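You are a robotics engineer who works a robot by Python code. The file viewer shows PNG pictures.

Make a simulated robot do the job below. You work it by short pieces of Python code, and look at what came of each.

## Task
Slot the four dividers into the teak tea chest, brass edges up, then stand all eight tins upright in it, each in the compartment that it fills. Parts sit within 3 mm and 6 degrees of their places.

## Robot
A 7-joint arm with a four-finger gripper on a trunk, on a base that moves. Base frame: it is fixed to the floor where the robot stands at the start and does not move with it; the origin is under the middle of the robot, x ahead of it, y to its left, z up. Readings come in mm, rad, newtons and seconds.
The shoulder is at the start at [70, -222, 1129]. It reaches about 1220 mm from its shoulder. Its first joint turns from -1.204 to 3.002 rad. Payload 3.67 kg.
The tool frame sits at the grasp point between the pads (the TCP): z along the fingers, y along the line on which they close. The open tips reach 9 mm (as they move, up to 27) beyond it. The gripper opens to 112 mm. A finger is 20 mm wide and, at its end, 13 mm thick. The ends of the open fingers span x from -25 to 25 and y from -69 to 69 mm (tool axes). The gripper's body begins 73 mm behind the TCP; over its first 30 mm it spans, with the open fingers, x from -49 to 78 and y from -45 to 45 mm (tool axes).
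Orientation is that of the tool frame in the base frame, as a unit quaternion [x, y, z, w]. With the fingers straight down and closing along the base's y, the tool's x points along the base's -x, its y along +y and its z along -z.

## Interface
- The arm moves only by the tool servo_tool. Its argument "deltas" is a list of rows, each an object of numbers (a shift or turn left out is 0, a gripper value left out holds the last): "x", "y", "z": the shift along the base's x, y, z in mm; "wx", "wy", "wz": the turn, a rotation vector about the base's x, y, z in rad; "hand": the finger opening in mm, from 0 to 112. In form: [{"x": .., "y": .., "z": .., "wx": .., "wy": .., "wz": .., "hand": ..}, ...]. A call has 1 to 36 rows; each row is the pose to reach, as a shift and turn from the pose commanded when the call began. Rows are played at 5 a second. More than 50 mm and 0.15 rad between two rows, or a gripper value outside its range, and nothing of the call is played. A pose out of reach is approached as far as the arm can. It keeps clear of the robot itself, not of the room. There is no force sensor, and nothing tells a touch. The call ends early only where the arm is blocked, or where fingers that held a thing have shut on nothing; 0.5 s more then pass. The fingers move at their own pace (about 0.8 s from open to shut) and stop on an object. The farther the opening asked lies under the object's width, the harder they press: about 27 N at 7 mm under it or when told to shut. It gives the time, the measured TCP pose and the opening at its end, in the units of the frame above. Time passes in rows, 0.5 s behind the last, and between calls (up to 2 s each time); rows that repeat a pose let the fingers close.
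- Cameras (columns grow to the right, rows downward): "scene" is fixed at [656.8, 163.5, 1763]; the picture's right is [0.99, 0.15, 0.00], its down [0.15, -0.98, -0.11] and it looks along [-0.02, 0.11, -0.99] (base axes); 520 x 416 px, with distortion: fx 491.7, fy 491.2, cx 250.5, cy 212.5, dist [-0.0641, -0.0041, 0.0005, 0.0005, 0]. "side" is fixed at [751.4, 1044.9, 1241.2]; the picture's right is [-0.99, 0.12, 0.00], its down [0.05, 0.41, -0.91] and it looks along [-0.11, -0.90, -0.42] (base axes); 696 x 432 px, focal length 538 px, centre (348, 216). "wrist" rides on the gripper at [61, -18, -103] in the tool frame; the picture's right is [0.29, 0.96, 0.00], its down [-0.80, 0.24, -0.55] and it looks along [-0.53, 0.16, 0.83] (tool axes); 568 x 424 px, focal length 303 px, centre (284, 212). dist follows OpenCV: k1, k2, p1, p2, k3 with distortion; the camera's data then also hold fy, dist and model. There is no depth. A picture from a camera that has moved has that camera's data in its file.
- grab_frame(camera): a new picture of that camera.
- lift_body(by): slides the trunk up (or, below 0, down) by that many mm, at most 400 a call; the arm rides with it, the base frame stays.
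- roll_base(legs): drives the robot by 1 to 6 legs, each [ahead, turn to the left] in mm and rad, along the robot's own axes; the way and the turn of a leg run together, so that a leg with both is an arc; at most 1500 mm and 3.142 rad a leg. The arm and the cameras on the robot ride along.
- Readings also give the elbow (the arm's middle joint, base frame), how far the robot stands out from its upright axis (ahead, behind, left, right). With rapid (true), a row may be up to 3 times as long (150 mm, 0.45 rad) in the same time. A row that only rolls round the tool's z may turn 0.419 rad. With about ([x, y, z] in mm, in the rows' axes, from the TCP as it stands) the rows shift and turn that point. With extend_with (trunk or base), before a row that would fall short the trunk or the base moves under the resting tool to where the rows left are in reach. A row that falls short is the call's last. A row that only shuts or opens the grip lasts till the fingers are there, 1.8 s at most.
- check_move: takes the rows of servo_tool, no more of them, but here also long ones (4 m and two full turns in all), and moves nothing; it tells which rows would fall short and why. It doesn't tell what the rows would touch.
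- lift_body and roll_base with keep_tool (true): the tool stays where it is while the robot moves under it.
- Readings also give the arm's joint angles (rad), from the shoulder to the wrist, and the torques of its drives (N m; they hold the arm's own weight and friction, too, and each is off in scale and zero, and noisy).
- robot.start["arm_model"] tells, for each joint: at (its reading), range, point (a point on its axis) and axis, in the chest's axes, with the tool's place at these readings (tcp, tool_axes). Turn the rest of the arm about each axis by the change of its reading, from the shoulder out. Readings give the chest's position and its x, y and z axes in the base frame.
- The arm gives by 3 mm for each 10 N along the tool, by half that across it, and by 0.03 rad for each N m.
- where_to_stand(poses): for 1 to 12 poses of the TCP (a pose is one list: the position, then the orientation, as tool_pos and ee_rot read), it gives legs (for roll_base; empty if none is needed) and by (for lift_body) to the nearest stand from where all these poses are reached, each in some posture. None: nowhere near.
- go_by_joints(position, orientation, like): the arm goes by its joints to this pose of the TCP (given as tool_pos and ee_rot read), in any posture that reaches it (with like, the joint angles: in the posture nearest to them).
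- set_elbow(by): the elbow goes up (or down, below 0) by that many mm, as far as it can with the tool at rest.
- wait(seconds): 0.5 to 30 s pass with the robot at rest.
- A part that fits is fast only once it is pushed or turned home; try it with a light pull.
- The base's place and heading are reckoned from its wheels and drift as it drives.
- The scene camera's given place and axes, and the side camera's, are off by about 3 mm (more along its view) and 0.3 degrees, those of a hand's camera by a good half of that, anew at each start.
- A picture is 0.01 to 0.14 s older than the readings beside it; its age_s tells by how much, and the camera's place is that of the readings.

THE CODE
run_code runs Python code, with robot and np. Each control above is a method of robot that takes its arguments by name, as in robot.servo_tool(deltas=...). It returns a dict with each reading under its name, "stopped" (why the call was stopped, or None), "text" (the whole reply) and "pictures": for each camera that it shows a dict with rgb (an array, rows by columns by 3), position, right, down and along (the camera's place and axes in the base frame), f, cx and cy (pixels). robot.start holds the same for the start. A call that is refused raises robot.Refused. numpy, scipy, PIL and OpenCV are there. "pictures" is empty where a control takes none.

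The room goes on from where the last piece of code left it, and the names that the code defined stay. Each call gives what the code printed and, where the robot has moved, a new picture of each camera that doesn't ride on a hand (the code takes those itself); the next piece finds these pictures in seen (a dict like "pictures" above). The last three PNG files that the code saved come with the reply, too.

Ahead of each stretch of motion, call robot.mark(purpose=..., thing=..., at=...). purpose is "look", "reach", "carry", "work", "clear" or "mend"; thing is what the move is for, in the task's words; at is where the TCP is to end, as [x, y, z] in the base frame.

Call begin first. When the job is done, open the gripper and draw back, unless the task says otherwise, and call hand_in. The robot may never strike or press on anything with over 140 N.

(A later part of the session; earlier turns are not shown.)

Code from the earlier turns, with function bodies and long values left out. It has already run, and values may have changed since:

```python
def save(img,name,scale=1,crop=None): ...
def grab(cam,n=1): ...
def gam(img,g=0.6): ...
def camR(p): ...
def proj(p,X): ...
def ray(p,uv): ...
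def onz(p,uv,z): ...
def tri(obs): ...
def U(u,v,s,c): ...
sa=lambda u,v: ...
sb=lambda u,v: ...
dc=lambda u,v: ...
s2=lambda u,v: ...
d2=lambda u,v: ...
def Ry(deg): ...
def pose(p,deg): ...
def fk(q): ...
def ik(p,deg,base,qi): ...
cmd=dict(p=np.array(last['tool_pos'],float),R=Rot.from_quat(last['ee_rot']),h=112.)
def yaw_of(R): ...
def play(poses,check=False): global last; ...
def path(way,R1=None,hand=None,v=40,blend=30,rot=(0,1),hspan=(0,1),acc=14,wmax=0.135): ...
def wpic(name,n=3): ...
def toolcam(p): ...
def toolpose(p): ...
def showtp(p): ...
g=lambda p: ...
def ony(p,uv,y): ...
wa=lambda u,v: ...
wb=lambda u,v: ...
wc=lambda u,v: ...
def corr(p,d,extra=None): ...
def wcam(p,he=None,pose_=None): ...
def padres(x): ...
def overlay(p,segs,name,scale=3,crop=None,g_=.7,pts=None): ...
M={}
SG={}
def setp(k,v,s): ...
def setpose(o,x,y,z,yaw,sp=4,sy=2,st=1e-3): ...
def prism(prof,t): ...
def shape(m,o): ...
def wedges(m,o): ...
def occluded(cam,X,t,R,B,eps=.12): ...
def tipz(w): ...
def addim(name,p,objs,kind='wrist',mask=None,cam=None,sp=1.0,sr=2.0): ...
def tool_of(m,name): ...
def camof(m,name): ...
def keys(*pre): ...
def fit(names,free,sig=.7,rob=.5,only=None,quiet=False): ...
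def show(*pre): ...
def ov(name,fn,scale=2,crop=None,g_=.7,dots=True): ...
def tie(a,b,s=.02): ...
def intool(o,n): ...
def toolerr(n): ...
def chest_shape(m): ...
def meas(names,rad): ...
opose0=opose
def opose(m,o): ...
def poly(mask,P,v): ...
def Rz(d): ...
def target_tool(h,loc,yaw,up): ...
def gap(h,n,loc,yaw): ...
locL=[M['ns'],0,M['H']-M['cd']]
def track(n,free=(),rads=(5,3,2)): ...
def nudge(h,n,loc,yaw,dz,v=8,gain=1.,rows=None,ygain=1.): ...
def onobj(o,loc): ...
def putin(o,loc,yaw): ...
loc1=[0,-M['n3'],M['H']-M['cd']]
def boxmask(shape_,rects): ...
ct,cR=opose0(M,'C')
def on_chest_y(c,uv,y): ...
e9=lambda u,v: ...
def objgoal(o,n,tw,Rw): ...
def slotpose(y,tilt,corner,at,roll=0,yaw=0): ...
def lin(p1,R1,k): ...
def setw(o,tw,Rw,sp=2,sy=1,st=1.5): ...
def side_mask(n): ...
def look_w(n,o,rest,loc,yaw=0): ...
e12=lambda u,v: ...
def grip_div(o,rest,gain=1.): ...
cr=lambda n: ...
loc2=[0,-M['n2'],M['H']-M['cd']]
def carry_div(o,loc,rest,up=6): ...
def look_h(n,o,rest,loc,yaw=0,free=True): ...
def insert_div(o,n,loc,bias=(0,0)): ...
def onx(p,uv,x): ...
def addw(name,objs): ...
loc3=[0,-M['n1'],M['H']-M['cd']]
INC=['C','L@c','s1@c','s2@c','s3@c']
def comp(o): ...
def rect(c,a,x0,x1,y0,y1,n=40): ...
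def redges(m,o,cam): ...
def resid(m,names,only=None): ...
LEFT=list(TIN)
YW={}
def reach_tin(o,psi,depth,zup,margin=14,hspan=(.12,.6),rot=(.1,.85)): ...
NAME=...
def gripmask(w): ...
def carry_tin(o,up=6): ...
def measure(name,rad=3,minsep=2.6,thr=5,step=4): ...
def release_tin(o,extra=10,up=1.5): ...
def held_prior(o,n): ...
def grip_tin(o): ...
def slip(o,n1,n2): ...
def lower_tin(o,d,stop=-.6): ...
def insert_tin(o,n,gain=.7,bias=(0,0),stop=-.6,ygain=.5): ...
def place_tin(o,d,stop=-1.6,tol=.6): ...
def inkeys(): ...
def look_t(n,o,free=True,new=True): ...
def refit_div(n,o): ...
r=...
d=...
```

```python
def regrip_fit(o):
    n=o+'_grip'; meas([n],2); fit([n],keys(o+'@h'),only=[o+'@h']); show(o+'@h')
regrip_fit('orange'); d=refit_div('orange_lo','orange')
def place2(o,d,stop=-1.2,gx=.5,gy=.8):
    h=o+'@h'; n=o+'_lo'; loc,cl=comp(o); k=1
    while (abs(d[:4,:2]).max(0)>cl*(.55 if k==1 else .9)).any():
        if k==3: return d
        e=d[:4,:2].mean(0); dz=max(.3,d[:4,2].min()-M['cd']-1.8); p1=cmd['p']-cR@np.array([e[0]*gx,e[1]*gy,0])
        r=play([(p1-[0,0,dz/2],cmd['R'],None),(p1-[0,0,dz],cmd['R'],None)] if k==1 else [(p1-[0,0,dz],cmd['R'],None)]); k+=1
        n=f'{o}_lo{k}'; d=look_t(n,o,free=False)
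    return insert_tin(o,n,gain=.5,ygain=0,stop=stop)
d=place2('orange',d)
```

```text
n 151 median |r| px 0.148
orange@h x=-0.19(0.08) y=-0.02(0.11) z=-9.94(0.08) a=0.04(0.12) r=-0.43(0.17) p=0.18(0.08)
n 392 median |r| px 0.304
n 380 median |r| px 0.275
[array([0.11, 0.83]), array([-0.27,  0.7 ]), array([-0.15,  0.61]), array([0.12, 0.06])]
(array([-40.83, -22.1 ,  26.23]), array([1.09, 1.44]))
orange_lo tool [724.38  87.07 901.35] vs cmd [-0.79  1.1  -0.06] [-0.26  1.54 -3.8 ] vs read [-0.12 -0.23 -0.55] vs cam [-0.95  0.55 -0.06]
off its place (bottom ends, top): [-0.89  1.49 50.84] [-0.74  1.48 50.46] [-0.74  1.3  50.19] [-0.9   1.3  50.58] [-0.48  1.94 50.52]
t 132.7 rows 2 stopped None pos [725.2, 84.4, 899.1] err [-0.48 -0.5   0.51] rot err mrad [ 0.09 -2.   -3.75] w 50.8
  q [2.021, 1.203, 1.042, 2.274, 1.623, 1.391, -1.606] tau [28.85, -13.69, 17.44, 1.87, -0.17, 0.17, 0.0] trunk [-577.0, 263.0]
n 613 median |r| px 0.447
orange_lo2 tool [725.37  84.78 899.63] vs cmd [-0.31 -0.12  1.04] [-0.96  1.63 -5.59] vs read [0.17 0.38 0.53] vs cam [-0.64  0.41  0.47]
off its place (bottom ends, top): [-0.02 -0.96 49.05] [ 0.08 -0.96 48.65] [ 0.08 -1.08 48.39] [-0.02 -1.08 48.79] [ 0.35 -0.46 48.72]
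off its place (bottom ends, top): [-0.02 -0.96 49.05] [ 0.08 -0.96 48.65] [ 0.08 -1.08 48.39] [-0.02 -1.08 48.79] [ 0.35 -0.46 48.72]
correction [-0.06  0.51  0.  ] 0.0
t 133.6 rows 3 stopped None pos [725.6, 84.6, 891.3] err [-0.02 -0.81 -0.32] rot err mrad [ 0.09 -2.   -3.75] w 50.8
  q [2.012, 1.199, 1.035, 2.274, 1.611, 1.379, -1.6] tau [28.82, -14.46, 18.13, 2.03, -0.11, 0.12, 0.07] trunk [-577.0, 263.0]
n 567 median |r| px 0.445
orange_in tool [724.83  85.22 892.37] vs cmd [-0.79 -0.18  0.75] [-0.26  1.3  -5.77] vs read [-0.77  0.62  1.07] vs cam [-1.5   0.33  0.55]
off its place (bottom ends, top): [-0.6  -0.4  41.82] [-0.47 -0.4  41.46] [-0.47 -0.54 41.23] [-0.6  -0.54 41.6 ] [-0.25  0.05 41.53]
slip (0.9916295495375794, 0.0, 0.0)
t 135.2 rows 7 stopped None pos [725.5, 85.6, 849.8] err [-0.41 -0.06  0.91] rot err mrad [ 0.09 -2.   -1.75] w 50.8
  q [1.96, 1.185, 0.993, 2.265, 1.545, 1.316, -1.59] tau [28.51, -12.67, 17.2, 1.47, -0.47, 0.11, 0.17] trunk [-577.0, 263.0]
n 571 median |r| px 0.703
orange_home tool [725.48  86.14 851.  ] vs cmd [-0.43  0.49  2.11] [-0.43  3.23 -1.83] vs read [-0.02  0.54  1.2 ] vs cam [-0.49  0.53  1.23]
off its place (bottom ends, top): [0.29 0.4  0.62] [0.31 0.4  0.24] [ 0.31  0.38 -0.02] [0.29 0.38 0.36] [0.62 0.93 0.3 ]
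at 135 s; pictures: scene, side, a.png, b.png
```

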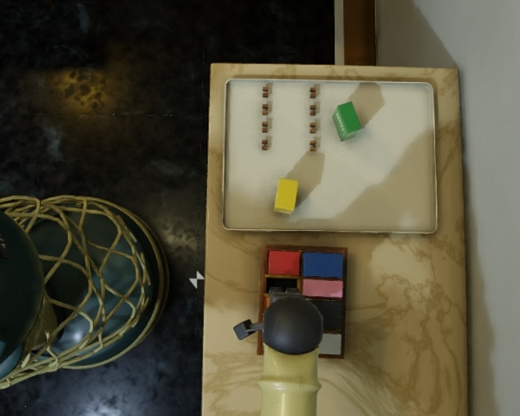

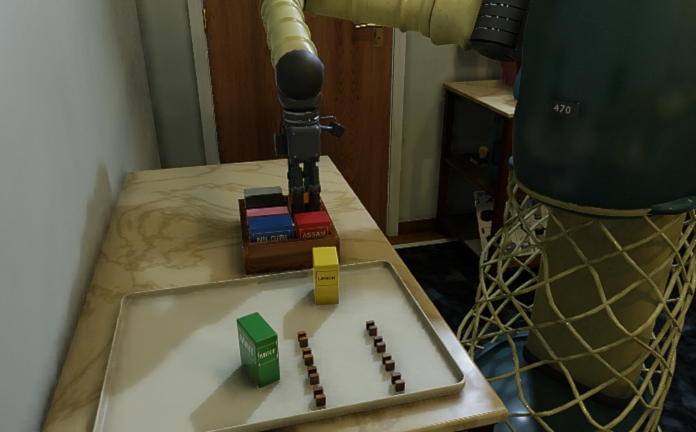

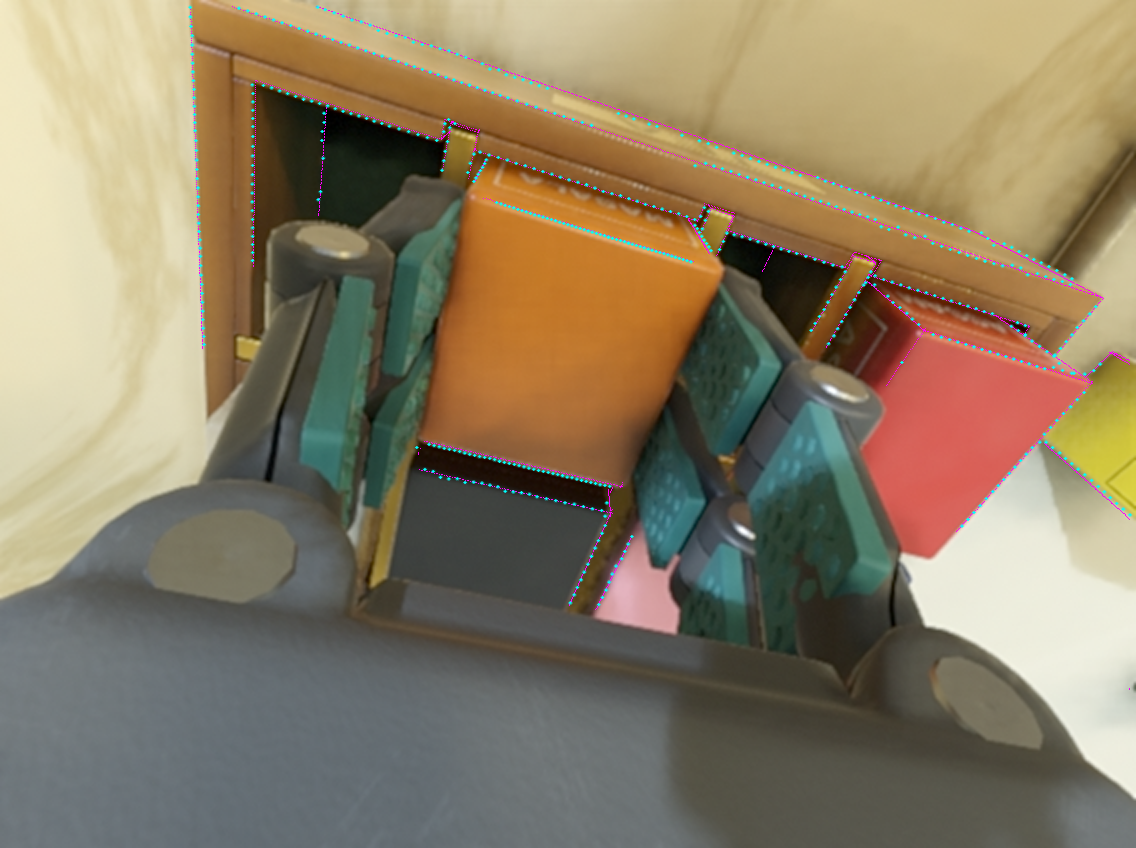

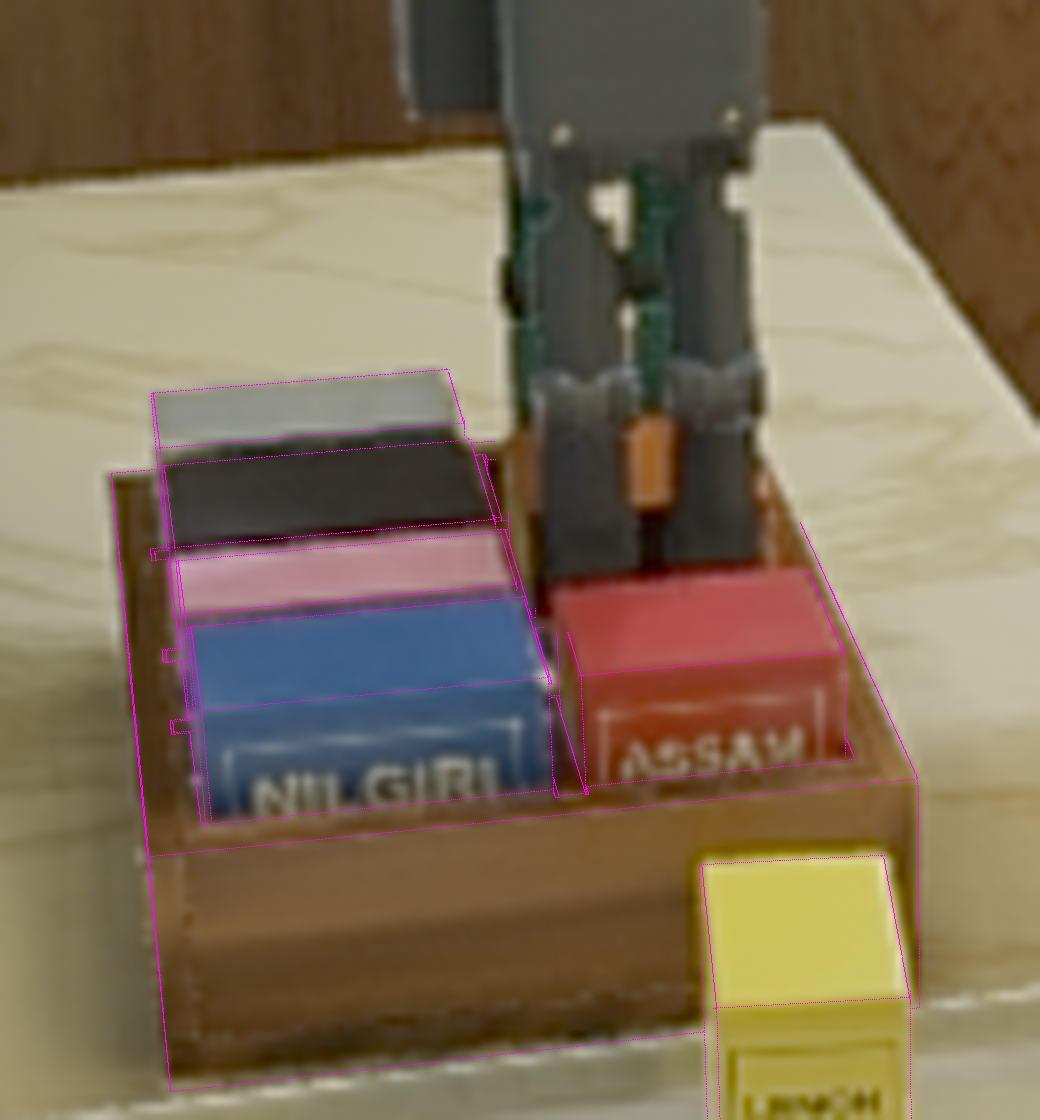

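```python
release_tin('orange',extra=10,up=1)
d,e=reach_tin('yellow',M['yellow.a']-180,7.5,903,margin=14,rot=(.14,.85),hspan=(.2,.5))
print(YW['yellow'])
```

```text
t 135.8 rows 1 stopped None pos [726.5, 84.9, 850.1] err [ 0.59 -0.76  0.21] rot err mrad [ 2.    0.09 -1.75] w 60.6
  q [1.96, 1.189, 0.993, 2.264, 1.546, 1.312, -1.595] tau [29.08, -13.3, 17.49, 3.03, -0.14, 0.33, 0.12] trunk [-577.0, 263.0]
t 140.1 rows 20 stopped None pos [705.9, 307.4, 856.5] err [1.46 0.21 1.61] rot err mrad [ 1.43  1.4  -0.07] w 50.8
  q [1.895, 0.691, 1.066, 2.007, 1.684, 1.204, 0.279] tau [42.26, -5.59, 19.04, 0.95, -0.11, 0.12, -0.11] trunk [-577.0, 263.0]
n 168 median |r| px 0.301
yellow_pre tool [705.34 306.84 856.47] vs cmd [ 0.9  -0.35  1.59] [ 3.26  0.99 -0.84] vs read [-0.56 -0.56 -0.03] vs cam [-0.21 -0.18  0.42]
n 185 median |r| px 0.302
yellow_pre tool [705.26 308.4  856.54] vs cmd [0.82 1.21 1.65] [ 4.34  0.79 -0.73] vs read [-0.64  1.    0.04] vs cam [-0.29  1.39  0.49]
yellow x=704.97(0.41) y=309.74(0.25) z=834.98(0.13) a=89.17(0.17) L=58.14(0.19) W=37.09(0.13)
yellow in tool [ 1.24 -0.29 21.56] yaw,pitch,roll [-179.82    0.25   -0.05]
180
at 140 s; pictures: scene, side, a.png
```

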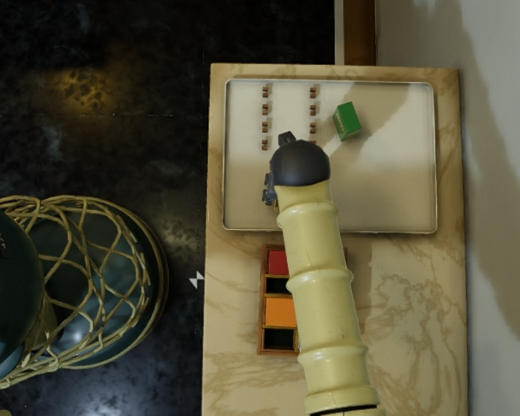

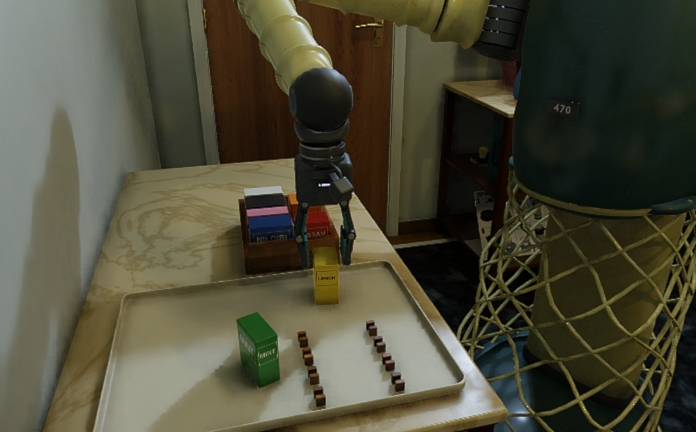

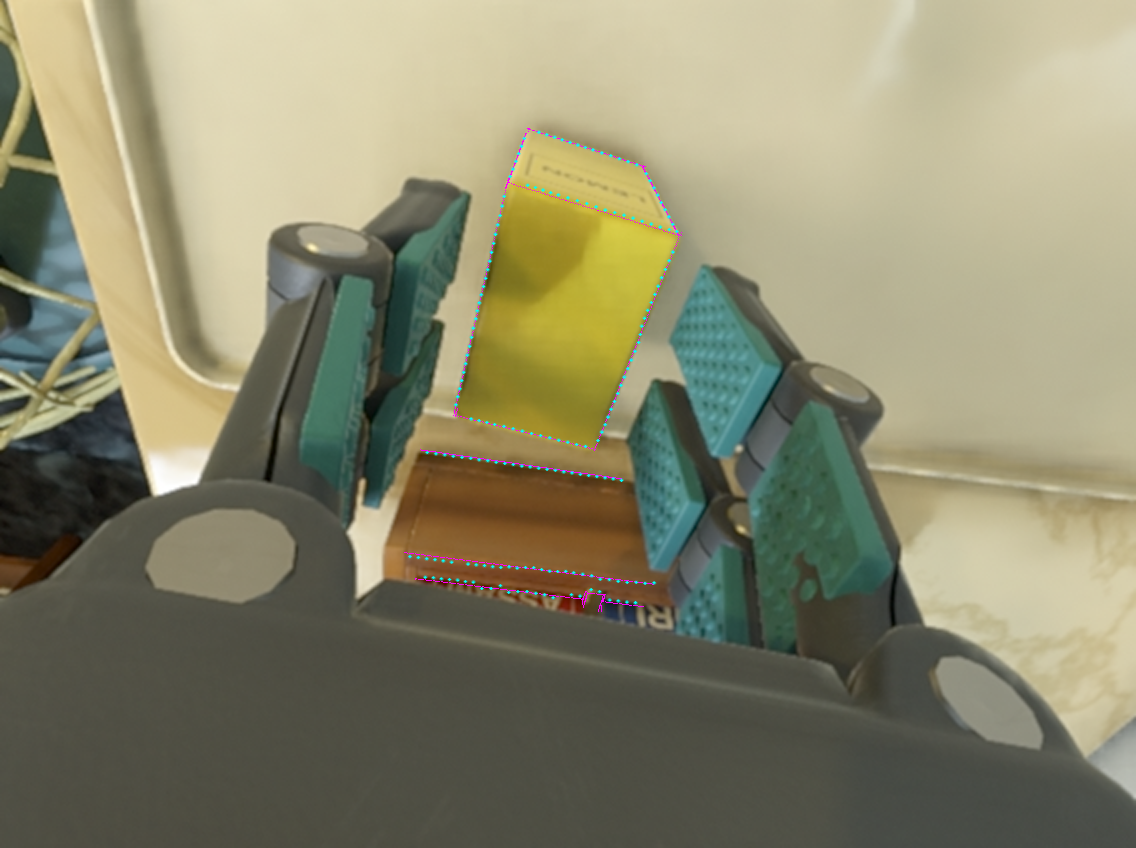

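```python
setp('yellow.a',M['yellow.a']-180,.5); YW['yellow']=0
def grip_shallow(o,depth=7):
    d,e=intool(o,o+'_pre'); w=M[o+'.W']; dz=d[2]-(tipz(w)-depth); dz=dz*.85 if abs(dz)>.8 else 0
    pg=cmd['p']+cmd['R'].apply([0,(d[1]-.2)*.6 if abs(d[1]-.2)>1.3 else 0,0])-[0,0,dz]
    r=play(([] if np.allclose(pg,cmd['p']) else [(pg,cmd['R'],None)])+[(pg,cmd['R'],w-9)])
    n=o+'_grip'; wpic(n); addw(n,LEFT+INC); track(n); held_prior(o,n); LEFT.remove(o); h=o+'@h'
    addw(n,[h]+LEFT+INC); track(n,[h],(4,3,2)); show(h); ov(n,'c.png',2); print('width',r['width'],'model',w,'depth',tipz(w)+M[h+'.z'])
    return abs(r['width']-w)<4
ok=grip_shallow('yellow')
save(gam(grab('side',6)['flt'],.6),'b.png',10,(285,215,370,315))
```

```text
yellow in tool [ 1.24 -0.29 21.56] yaw,pitch,roll [ 0.18 -0.25  0.05]
t 140.8 rows 2 stopped None pos [705.7, 307.3, 854.5] err [1.26 0.11 1.02] rot err mrad [ 2.85  2.8  -0.07] w 37.1
  q [1.895, 0.693, 1.065, 2.007, 1.682, 1.203, 0.278] tau [41.63, -6.22, 18.91, 0.79, -0.1, 0.17, 0.09] trunk [-577.0, 263.0]
n 116 median |r| px 0.293
yellow_grip tool [704.88 307.97 855.19] vs cmd [0.44 0.78 1.71] [ 5.93  1.9  -0.83] vs read [-0.82  0.67  0.69] vs cam [-0.86  0.88  0.64]
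yellow in tool [ 1.65  0.1  20.22] yaw,pitch,roll [ 0.19 -0.34  0.11]
n 168 median |r| px 0.199
yellow_grip tool [705.66 307.98 854.3 ] vs cmd [1.22 0.79 0.82] [ 3.62  1.71 -1.01] vs read [-0.04  0.68 -0.2 ] vs cam [-0.08  0.89 -0.26]
yellow@h x=-1.79(0.09) y=0.18(0.10) z=-20.32(0.09) a=-0.00(0.13) r=-0.10(0.16) p=-0.46(0.08)
width 37.1 model 37.090758425337036 depth 6.585233282107396
at 141 s; pictures: scene, side, c.png, b.png
```

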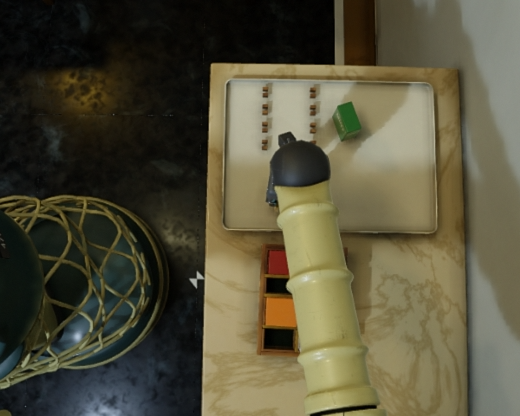

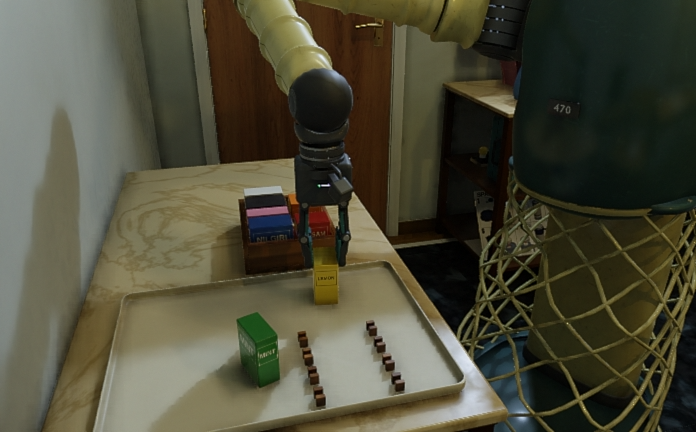

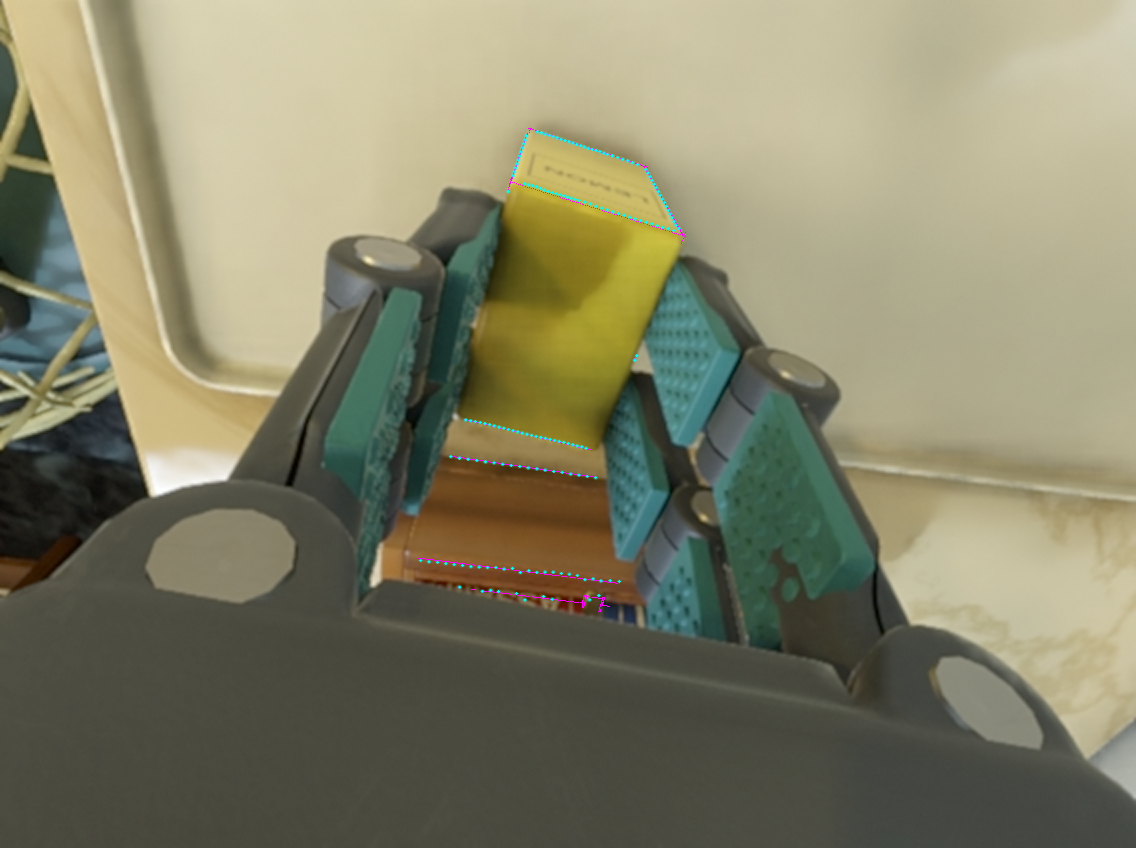

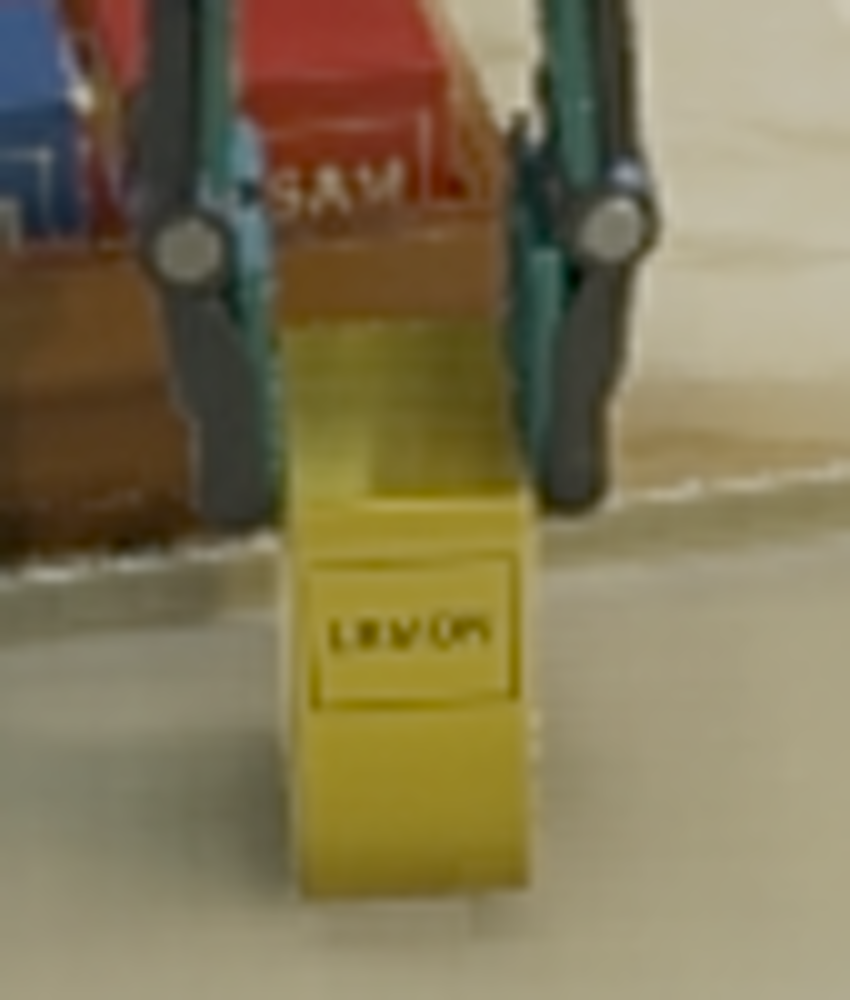

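```python
def lift_carry(o):
    tp,_=target_tool(o+'@h',comp(o)[0],0,7.5); robot.mark(purpose='carry',thing=NAME[o]+' tin',at=[float(v) for v in tp])
    p0=cmd['p'].copy(); r=play([(p0+[0,0,z],cmd['R'],None) for z in (2.5,8)]); wpic(o+'_up'); s=slip(o,o+'_grip',o+'_up')
    if s[0]>.8 and np.hypot(s[1],s[2])<.6:
        d=carry_tin(o,up=5); s=slip(o,o+'_grip',o+'_lo')
        if np.hypot(s[1],s[2])<.3: regrip_fit(o)
        return refit_div(o+'_lo',o)
d=lift_carry('yellow')
```

```text
t 141.6 rows 2 stopped None pos [704.4, 308.0, 861.1] err [-0.04  0.81 -0.38] rot err mrad [ 2.85  2.8  -0.07] w 37.1
  q [1.888, 0.695, 1.082, 2.005, 1.684, 1.216, 0.279] tau [42.48, -5.7, 19.14, -0.32, 0.0, 0.2, 0.02] trunk [-577.0, 263.0]
slip (0.9942129441712787, 0.0, 0.0)
t 146.8 rows 23 stopped None pos [728.9, 33.0, 912.1] err [-2.03 -0.5   0.31] rot err mrad [ 0.19 -4.   -1.75] w 37.1
  q [2.039, 1.337, 1.072, 2.311, 1.616, 1.471, -1.689] tau [25.31, -17.35, 17.31, 1.78, -0.09, 0.25, 0.02] trunk [-577.0, 263.0]
clearance [1.09 1.05]
n 493 median |r| px 0.353
yellow_lo tool [728.38  32.54 912.45] vs cmd [-2.55 -0.96  0.66] [ 0.24 -0.31 -1.41] vs read [-0.52 -0.46  0.35] vs cam [-1.61 -0.43  0.35]
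yellow@h x=-1.60(0.09) y=0.17(0.11) z=-20.18(0.09) a=0.02(0.13) r=-0.05(0.19) p=-0.27(0.08)
off its place (bottom ends, top): [-2.56 -0.52 51.03] [-2.56 -0.52 50.98] [-2.56 -0.52 51.34] [-2.56 -0.52 51.39] [-3.01 -0.42 51.19]
slip (0.9760584592505712, 0.0, 0.0)
n 112 median |r| px 0.181
yellow@h x=-1.78(0.09) y=0.15(0.11) z=-20.32(0.09) a=0.00(0.13) r=-0.06(0.17) p=-0.46(0.08)
n 384 median |r| px 0.291
n 398 median |r| px 0.287
[array([0.11, 0.83]), array([-0.26,  0.76]), array([-0.15,  0.63]), array([ 0.1 , -0.21])]
(array([-40.81, -73.99,  26.23]), array([1.09, 1.08]))
yellow_lo tool [728.35  32.67 912.11] vs cmd [-2.58 -0.84  0.32] [-0.44 -1.59 -0.54] vs read [-0.55 -0.33  0.01] vs cam [-1.65 -0.3   0.01]
off its place (bottom ends, top): [-2.51 -0.64 50.65] [-2.49 -0.64 50.58] [-2.5  -0.67 51.14] [-2.52 -0.67 51.2 ] [-3.19 -0.54 50.89]
at 147 s; pictures: scene, side, a.png, b.png
```

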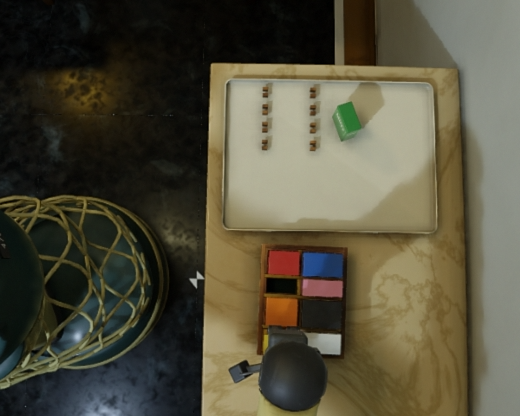

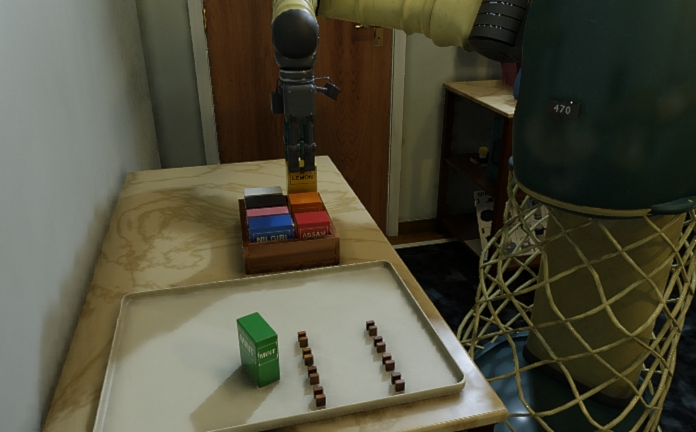

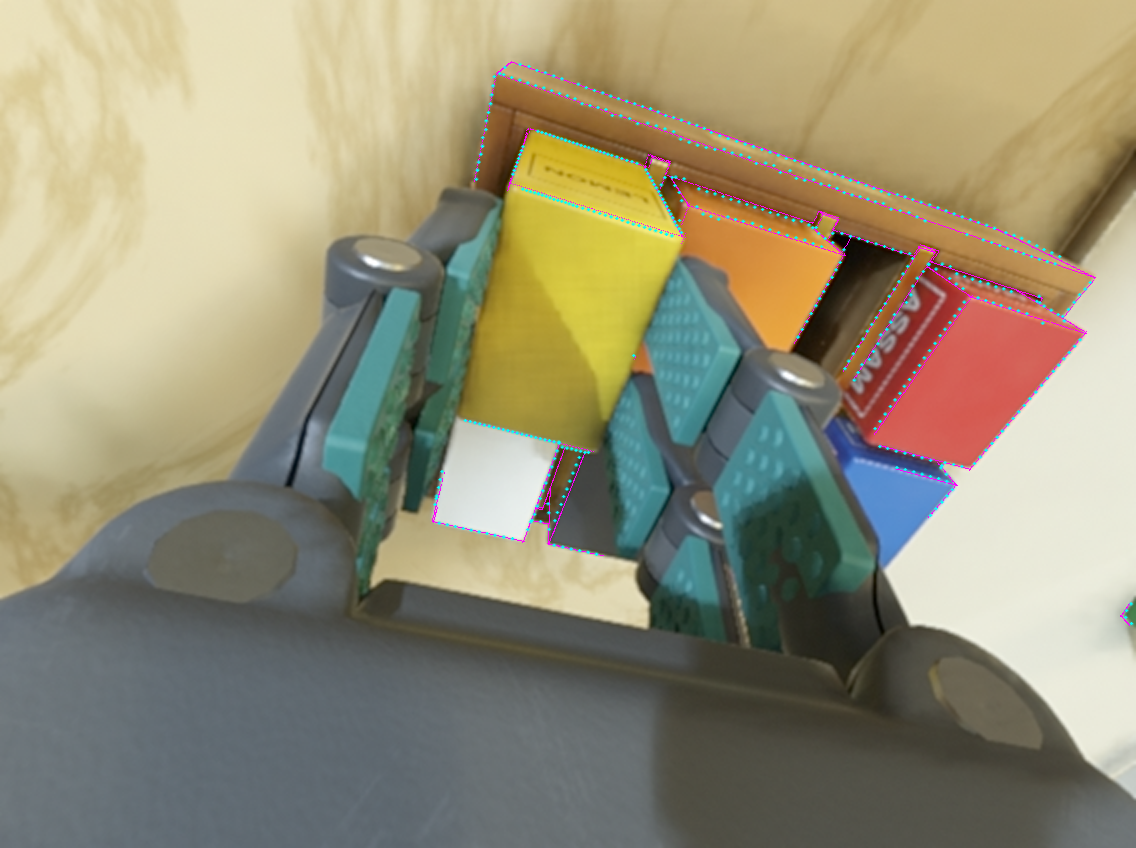

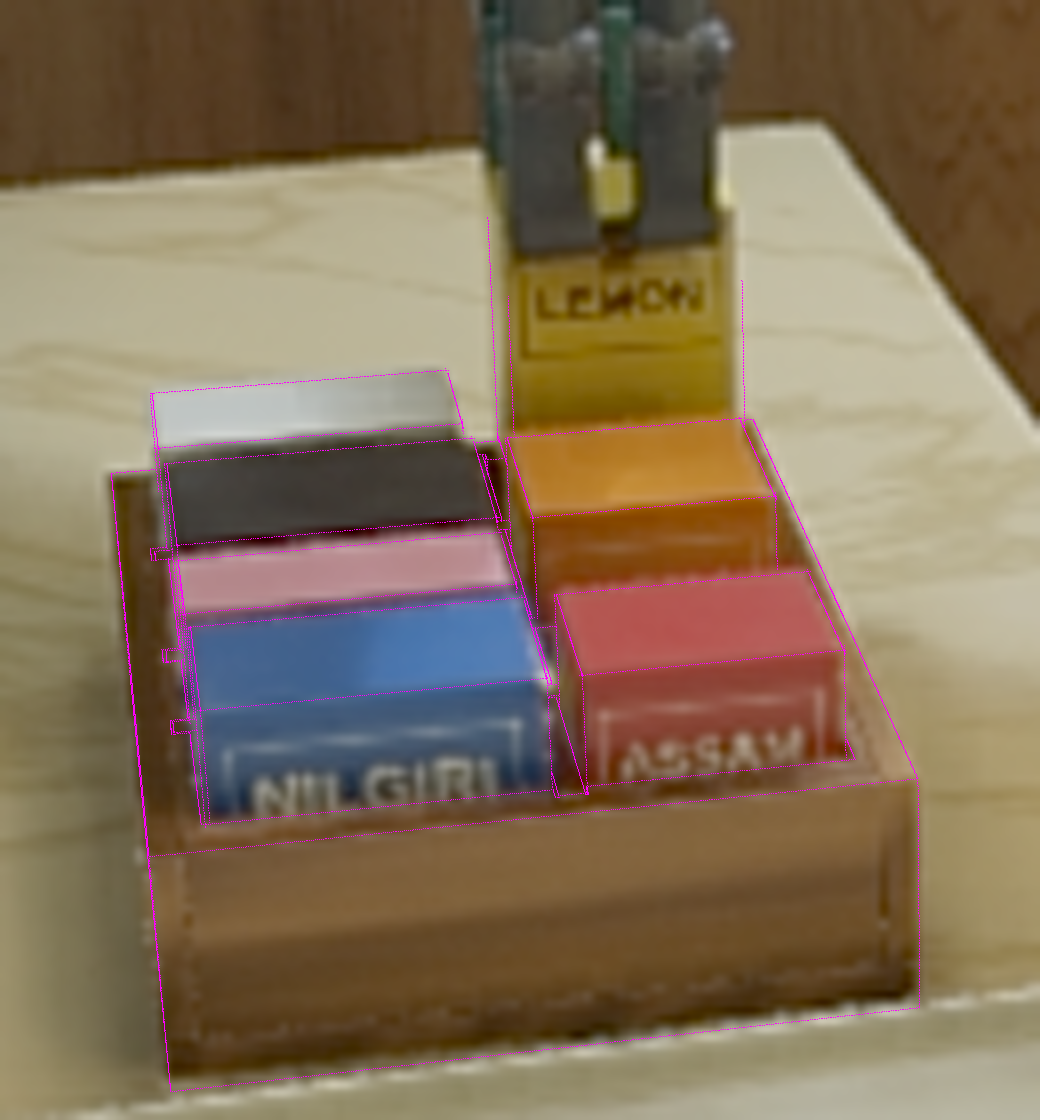

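```python
d=place2('yellow',d,stop=6.3,gx=.55,gy=.6)
```

```text
t 147.8 rows 2 stopped None pos [731.9, 33.6, 909.3] err [-0.36 -0.42  0.72] rot err mrad [-1.9  -2.09 -1.75] w 37.1
  q [2.035, 1.333, 1.068, 2.306, 1.613, 1.464, -1.691] tau [25.68, -17.55, 18.37, 2.29, -0.11, 0.12, 0.01] trunk [-577.0, 263.0]
n 505 median |r| px 0.315
yellow_lo2 tool [730.61  33.64 909.1 ] vs cmd [-1.65 -0.38  0.52] [-1.37 -0.74 -1.41] vs read [-1.29  0.04 -0.2 ] vs cam [-1.34  0.05  0.1 ]
off its place (bottom ends, top): [-0.12  0.11 47.64] [-0.1   0.11 47.54] [-0.1   0.07 48.01] [-0.13  0.07 48.11] [-0.7   0.3  47.82]
off its place (bottom ends, top): [-0.12  0.11 47.64] [-0.1   0.11 47.54] [-0.1   0.07 48.01] [-0.13  0.07 48.11] [-0.7   0.3  47.82]
correction [ 0.06 -0.04  0.  ] 0.0
t 148.7 rows 3 stopped None pos [731.4, 33.5, 903.2] err [-0.92 -0.48  0.66] rot err mrad [-1.81 -4.09 -1.75] w 36.6
  q [2.028, 1.332, 1.059, 2.302, 1.602, 1.454, -1.691] tau [25.52, -15.93, 17.93, 1.58, -0.08, 0.09, 0.06] trunk [-577.0, 263.0]
n 528 median |r| px 0.272
yellow_in tool [731.5   34.24 902.48] vs cmd [-0.82  0.26 -0.07] [-1.29 -1.94 -0.4 ] vs read [ 0.1   0.74 -0.72] vs cam [-0.72  0.56 -0.09]
off its place (bottom ends, top): [ 0.85  0.54 41.05] [ 0.86  0.54 40.95] [ 0.85  0.53 41.53] [ 0.85  0.53 41.62] [ 0.14  0.72 41.28]
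slip (0.9916865214752972, 0.0, 0.0)
t 150.2 rows 6 stopped None pos [731.5, 33.7, 869.3] err [-0.41  0.17  1.74] rot err mrad [ 0.09 -2.   -1.75] w 36.6
  q [1.95, 1.332, 1.065, 2.3, 1.541, 1.41, -1.684] tau [25.06, -14.08, 17.18, 3.2, -0.02, 0.16, 0.08] trunk [-577.0, 263.0]
n 539 median |r| px 0.387
yellow_home tool [731.67  34.08 869.29] vs cmd [-0.24  0.55  1.73] [-2.02  0.94  1.83] vs read [ 0.17  0.38 -0.01] vs cam [-0.54  0.4   0.54]
off its place (bottom ends, top): [0.81 0.25 7.87] [0.78 0.25 7.76] [0.78 0.3  8.17] [0.81 0.3  8.28] [0.29 0.48 8.02]
at 150 s; pictures: scene, side, a.png, b.png
```

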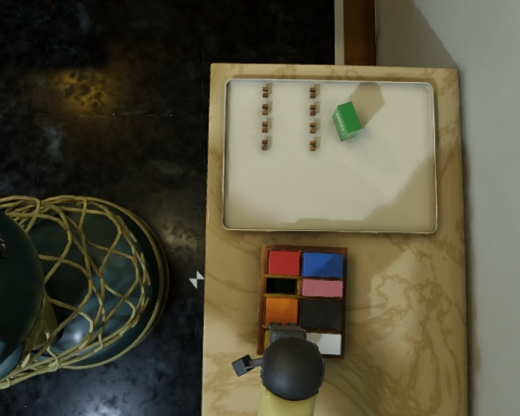

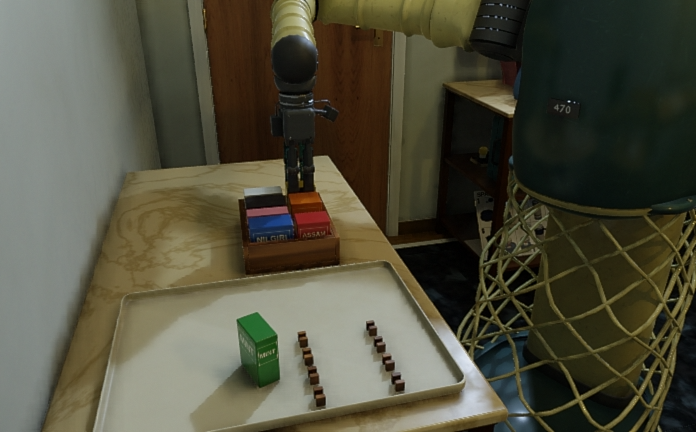

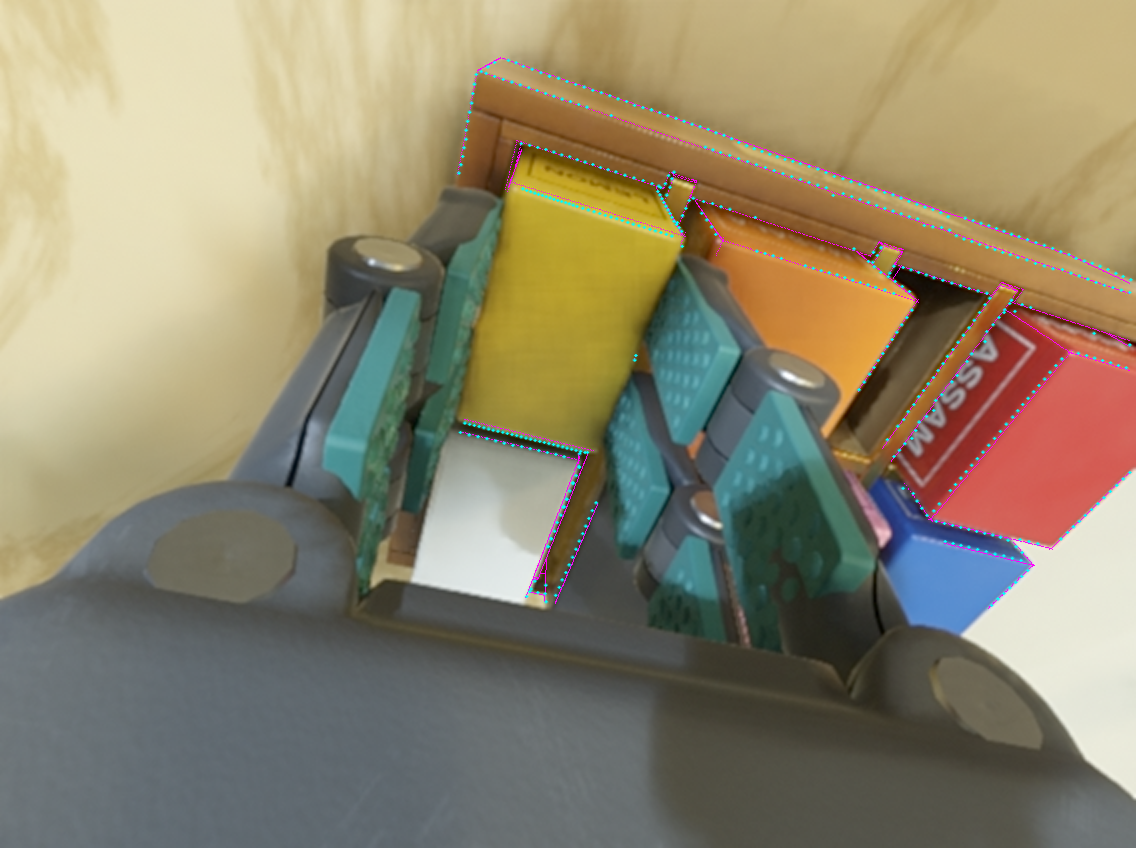

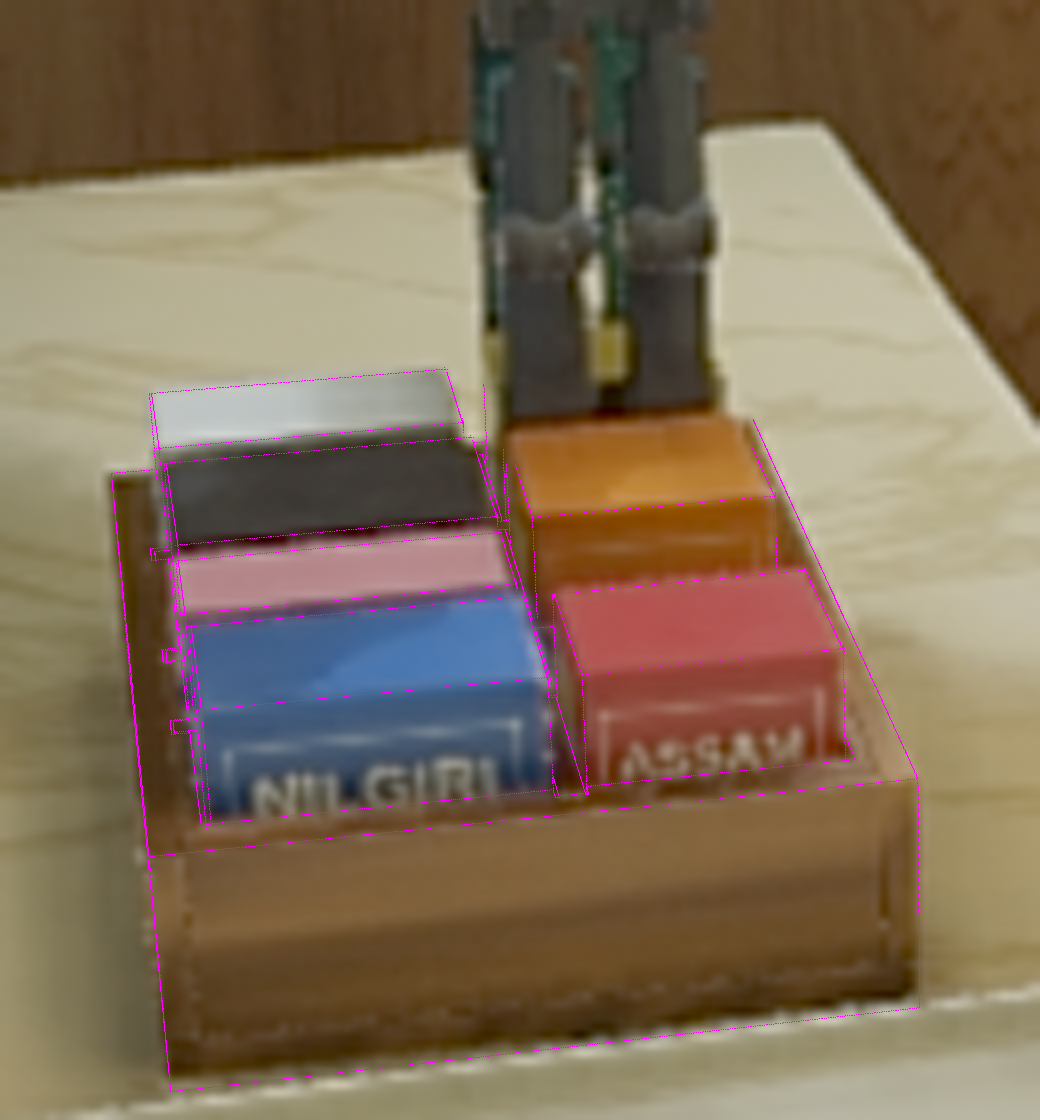

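```python
def check_down(o):
    n=o+'_rel'; wpic(n); SG[o+'@c.z']=(M[o+'@c.z'],4); addw(n,INC+LEFT); track(n,[o+'@c'])
    addim('Dn',grab('side',6),INC+LEFT,'fixed',mask=side_mask(n),cam='side'); meas(['Dn'],2)
    ov(n,'a.png',2); ov('Dn','b.png',8,(225,140,355,280),g_=.55,dots=False); return gap(o+'@c',n,comp(o)[0],0)
release_tin('yellow',extra=7.2,up=0)
d=check_down('yellow')
```

```text
t 150.7 rows 1 stopped None pos [731.0, 33.2, 869.0] err [-0.91 -0.33  1.44] rot err mrad [ 2.09 -1.9  -1.75] w 44.6
  q [1.95, 1.333, 1.065, 2.3, 1.543, 1.41, -1.686] tau [24.51, -14.67, 17.23, 2.83, -0.05, 0.11, 0.07] trunk [-577.0, 263.0]
n 469 median |r| px 0.289
yellow_rel tool [731.12  33.45 868.86] vs cmd [-0.79 -0.08  1.3 ] [0.27 1.19 0.81] vs read [ 0.12  0.25 -0.14] vs cam [-1.07  0.26  0.51]
off its place (bottom ends, top): [-0.11  0.72  1.15] [0.1  0.72 1.15] [0.1  0.39 1.15] [-0.11  0.39  1.15] [-0.    0.55  1.15]
at 151 s; pictures: scene, side, a.png, b.png
```

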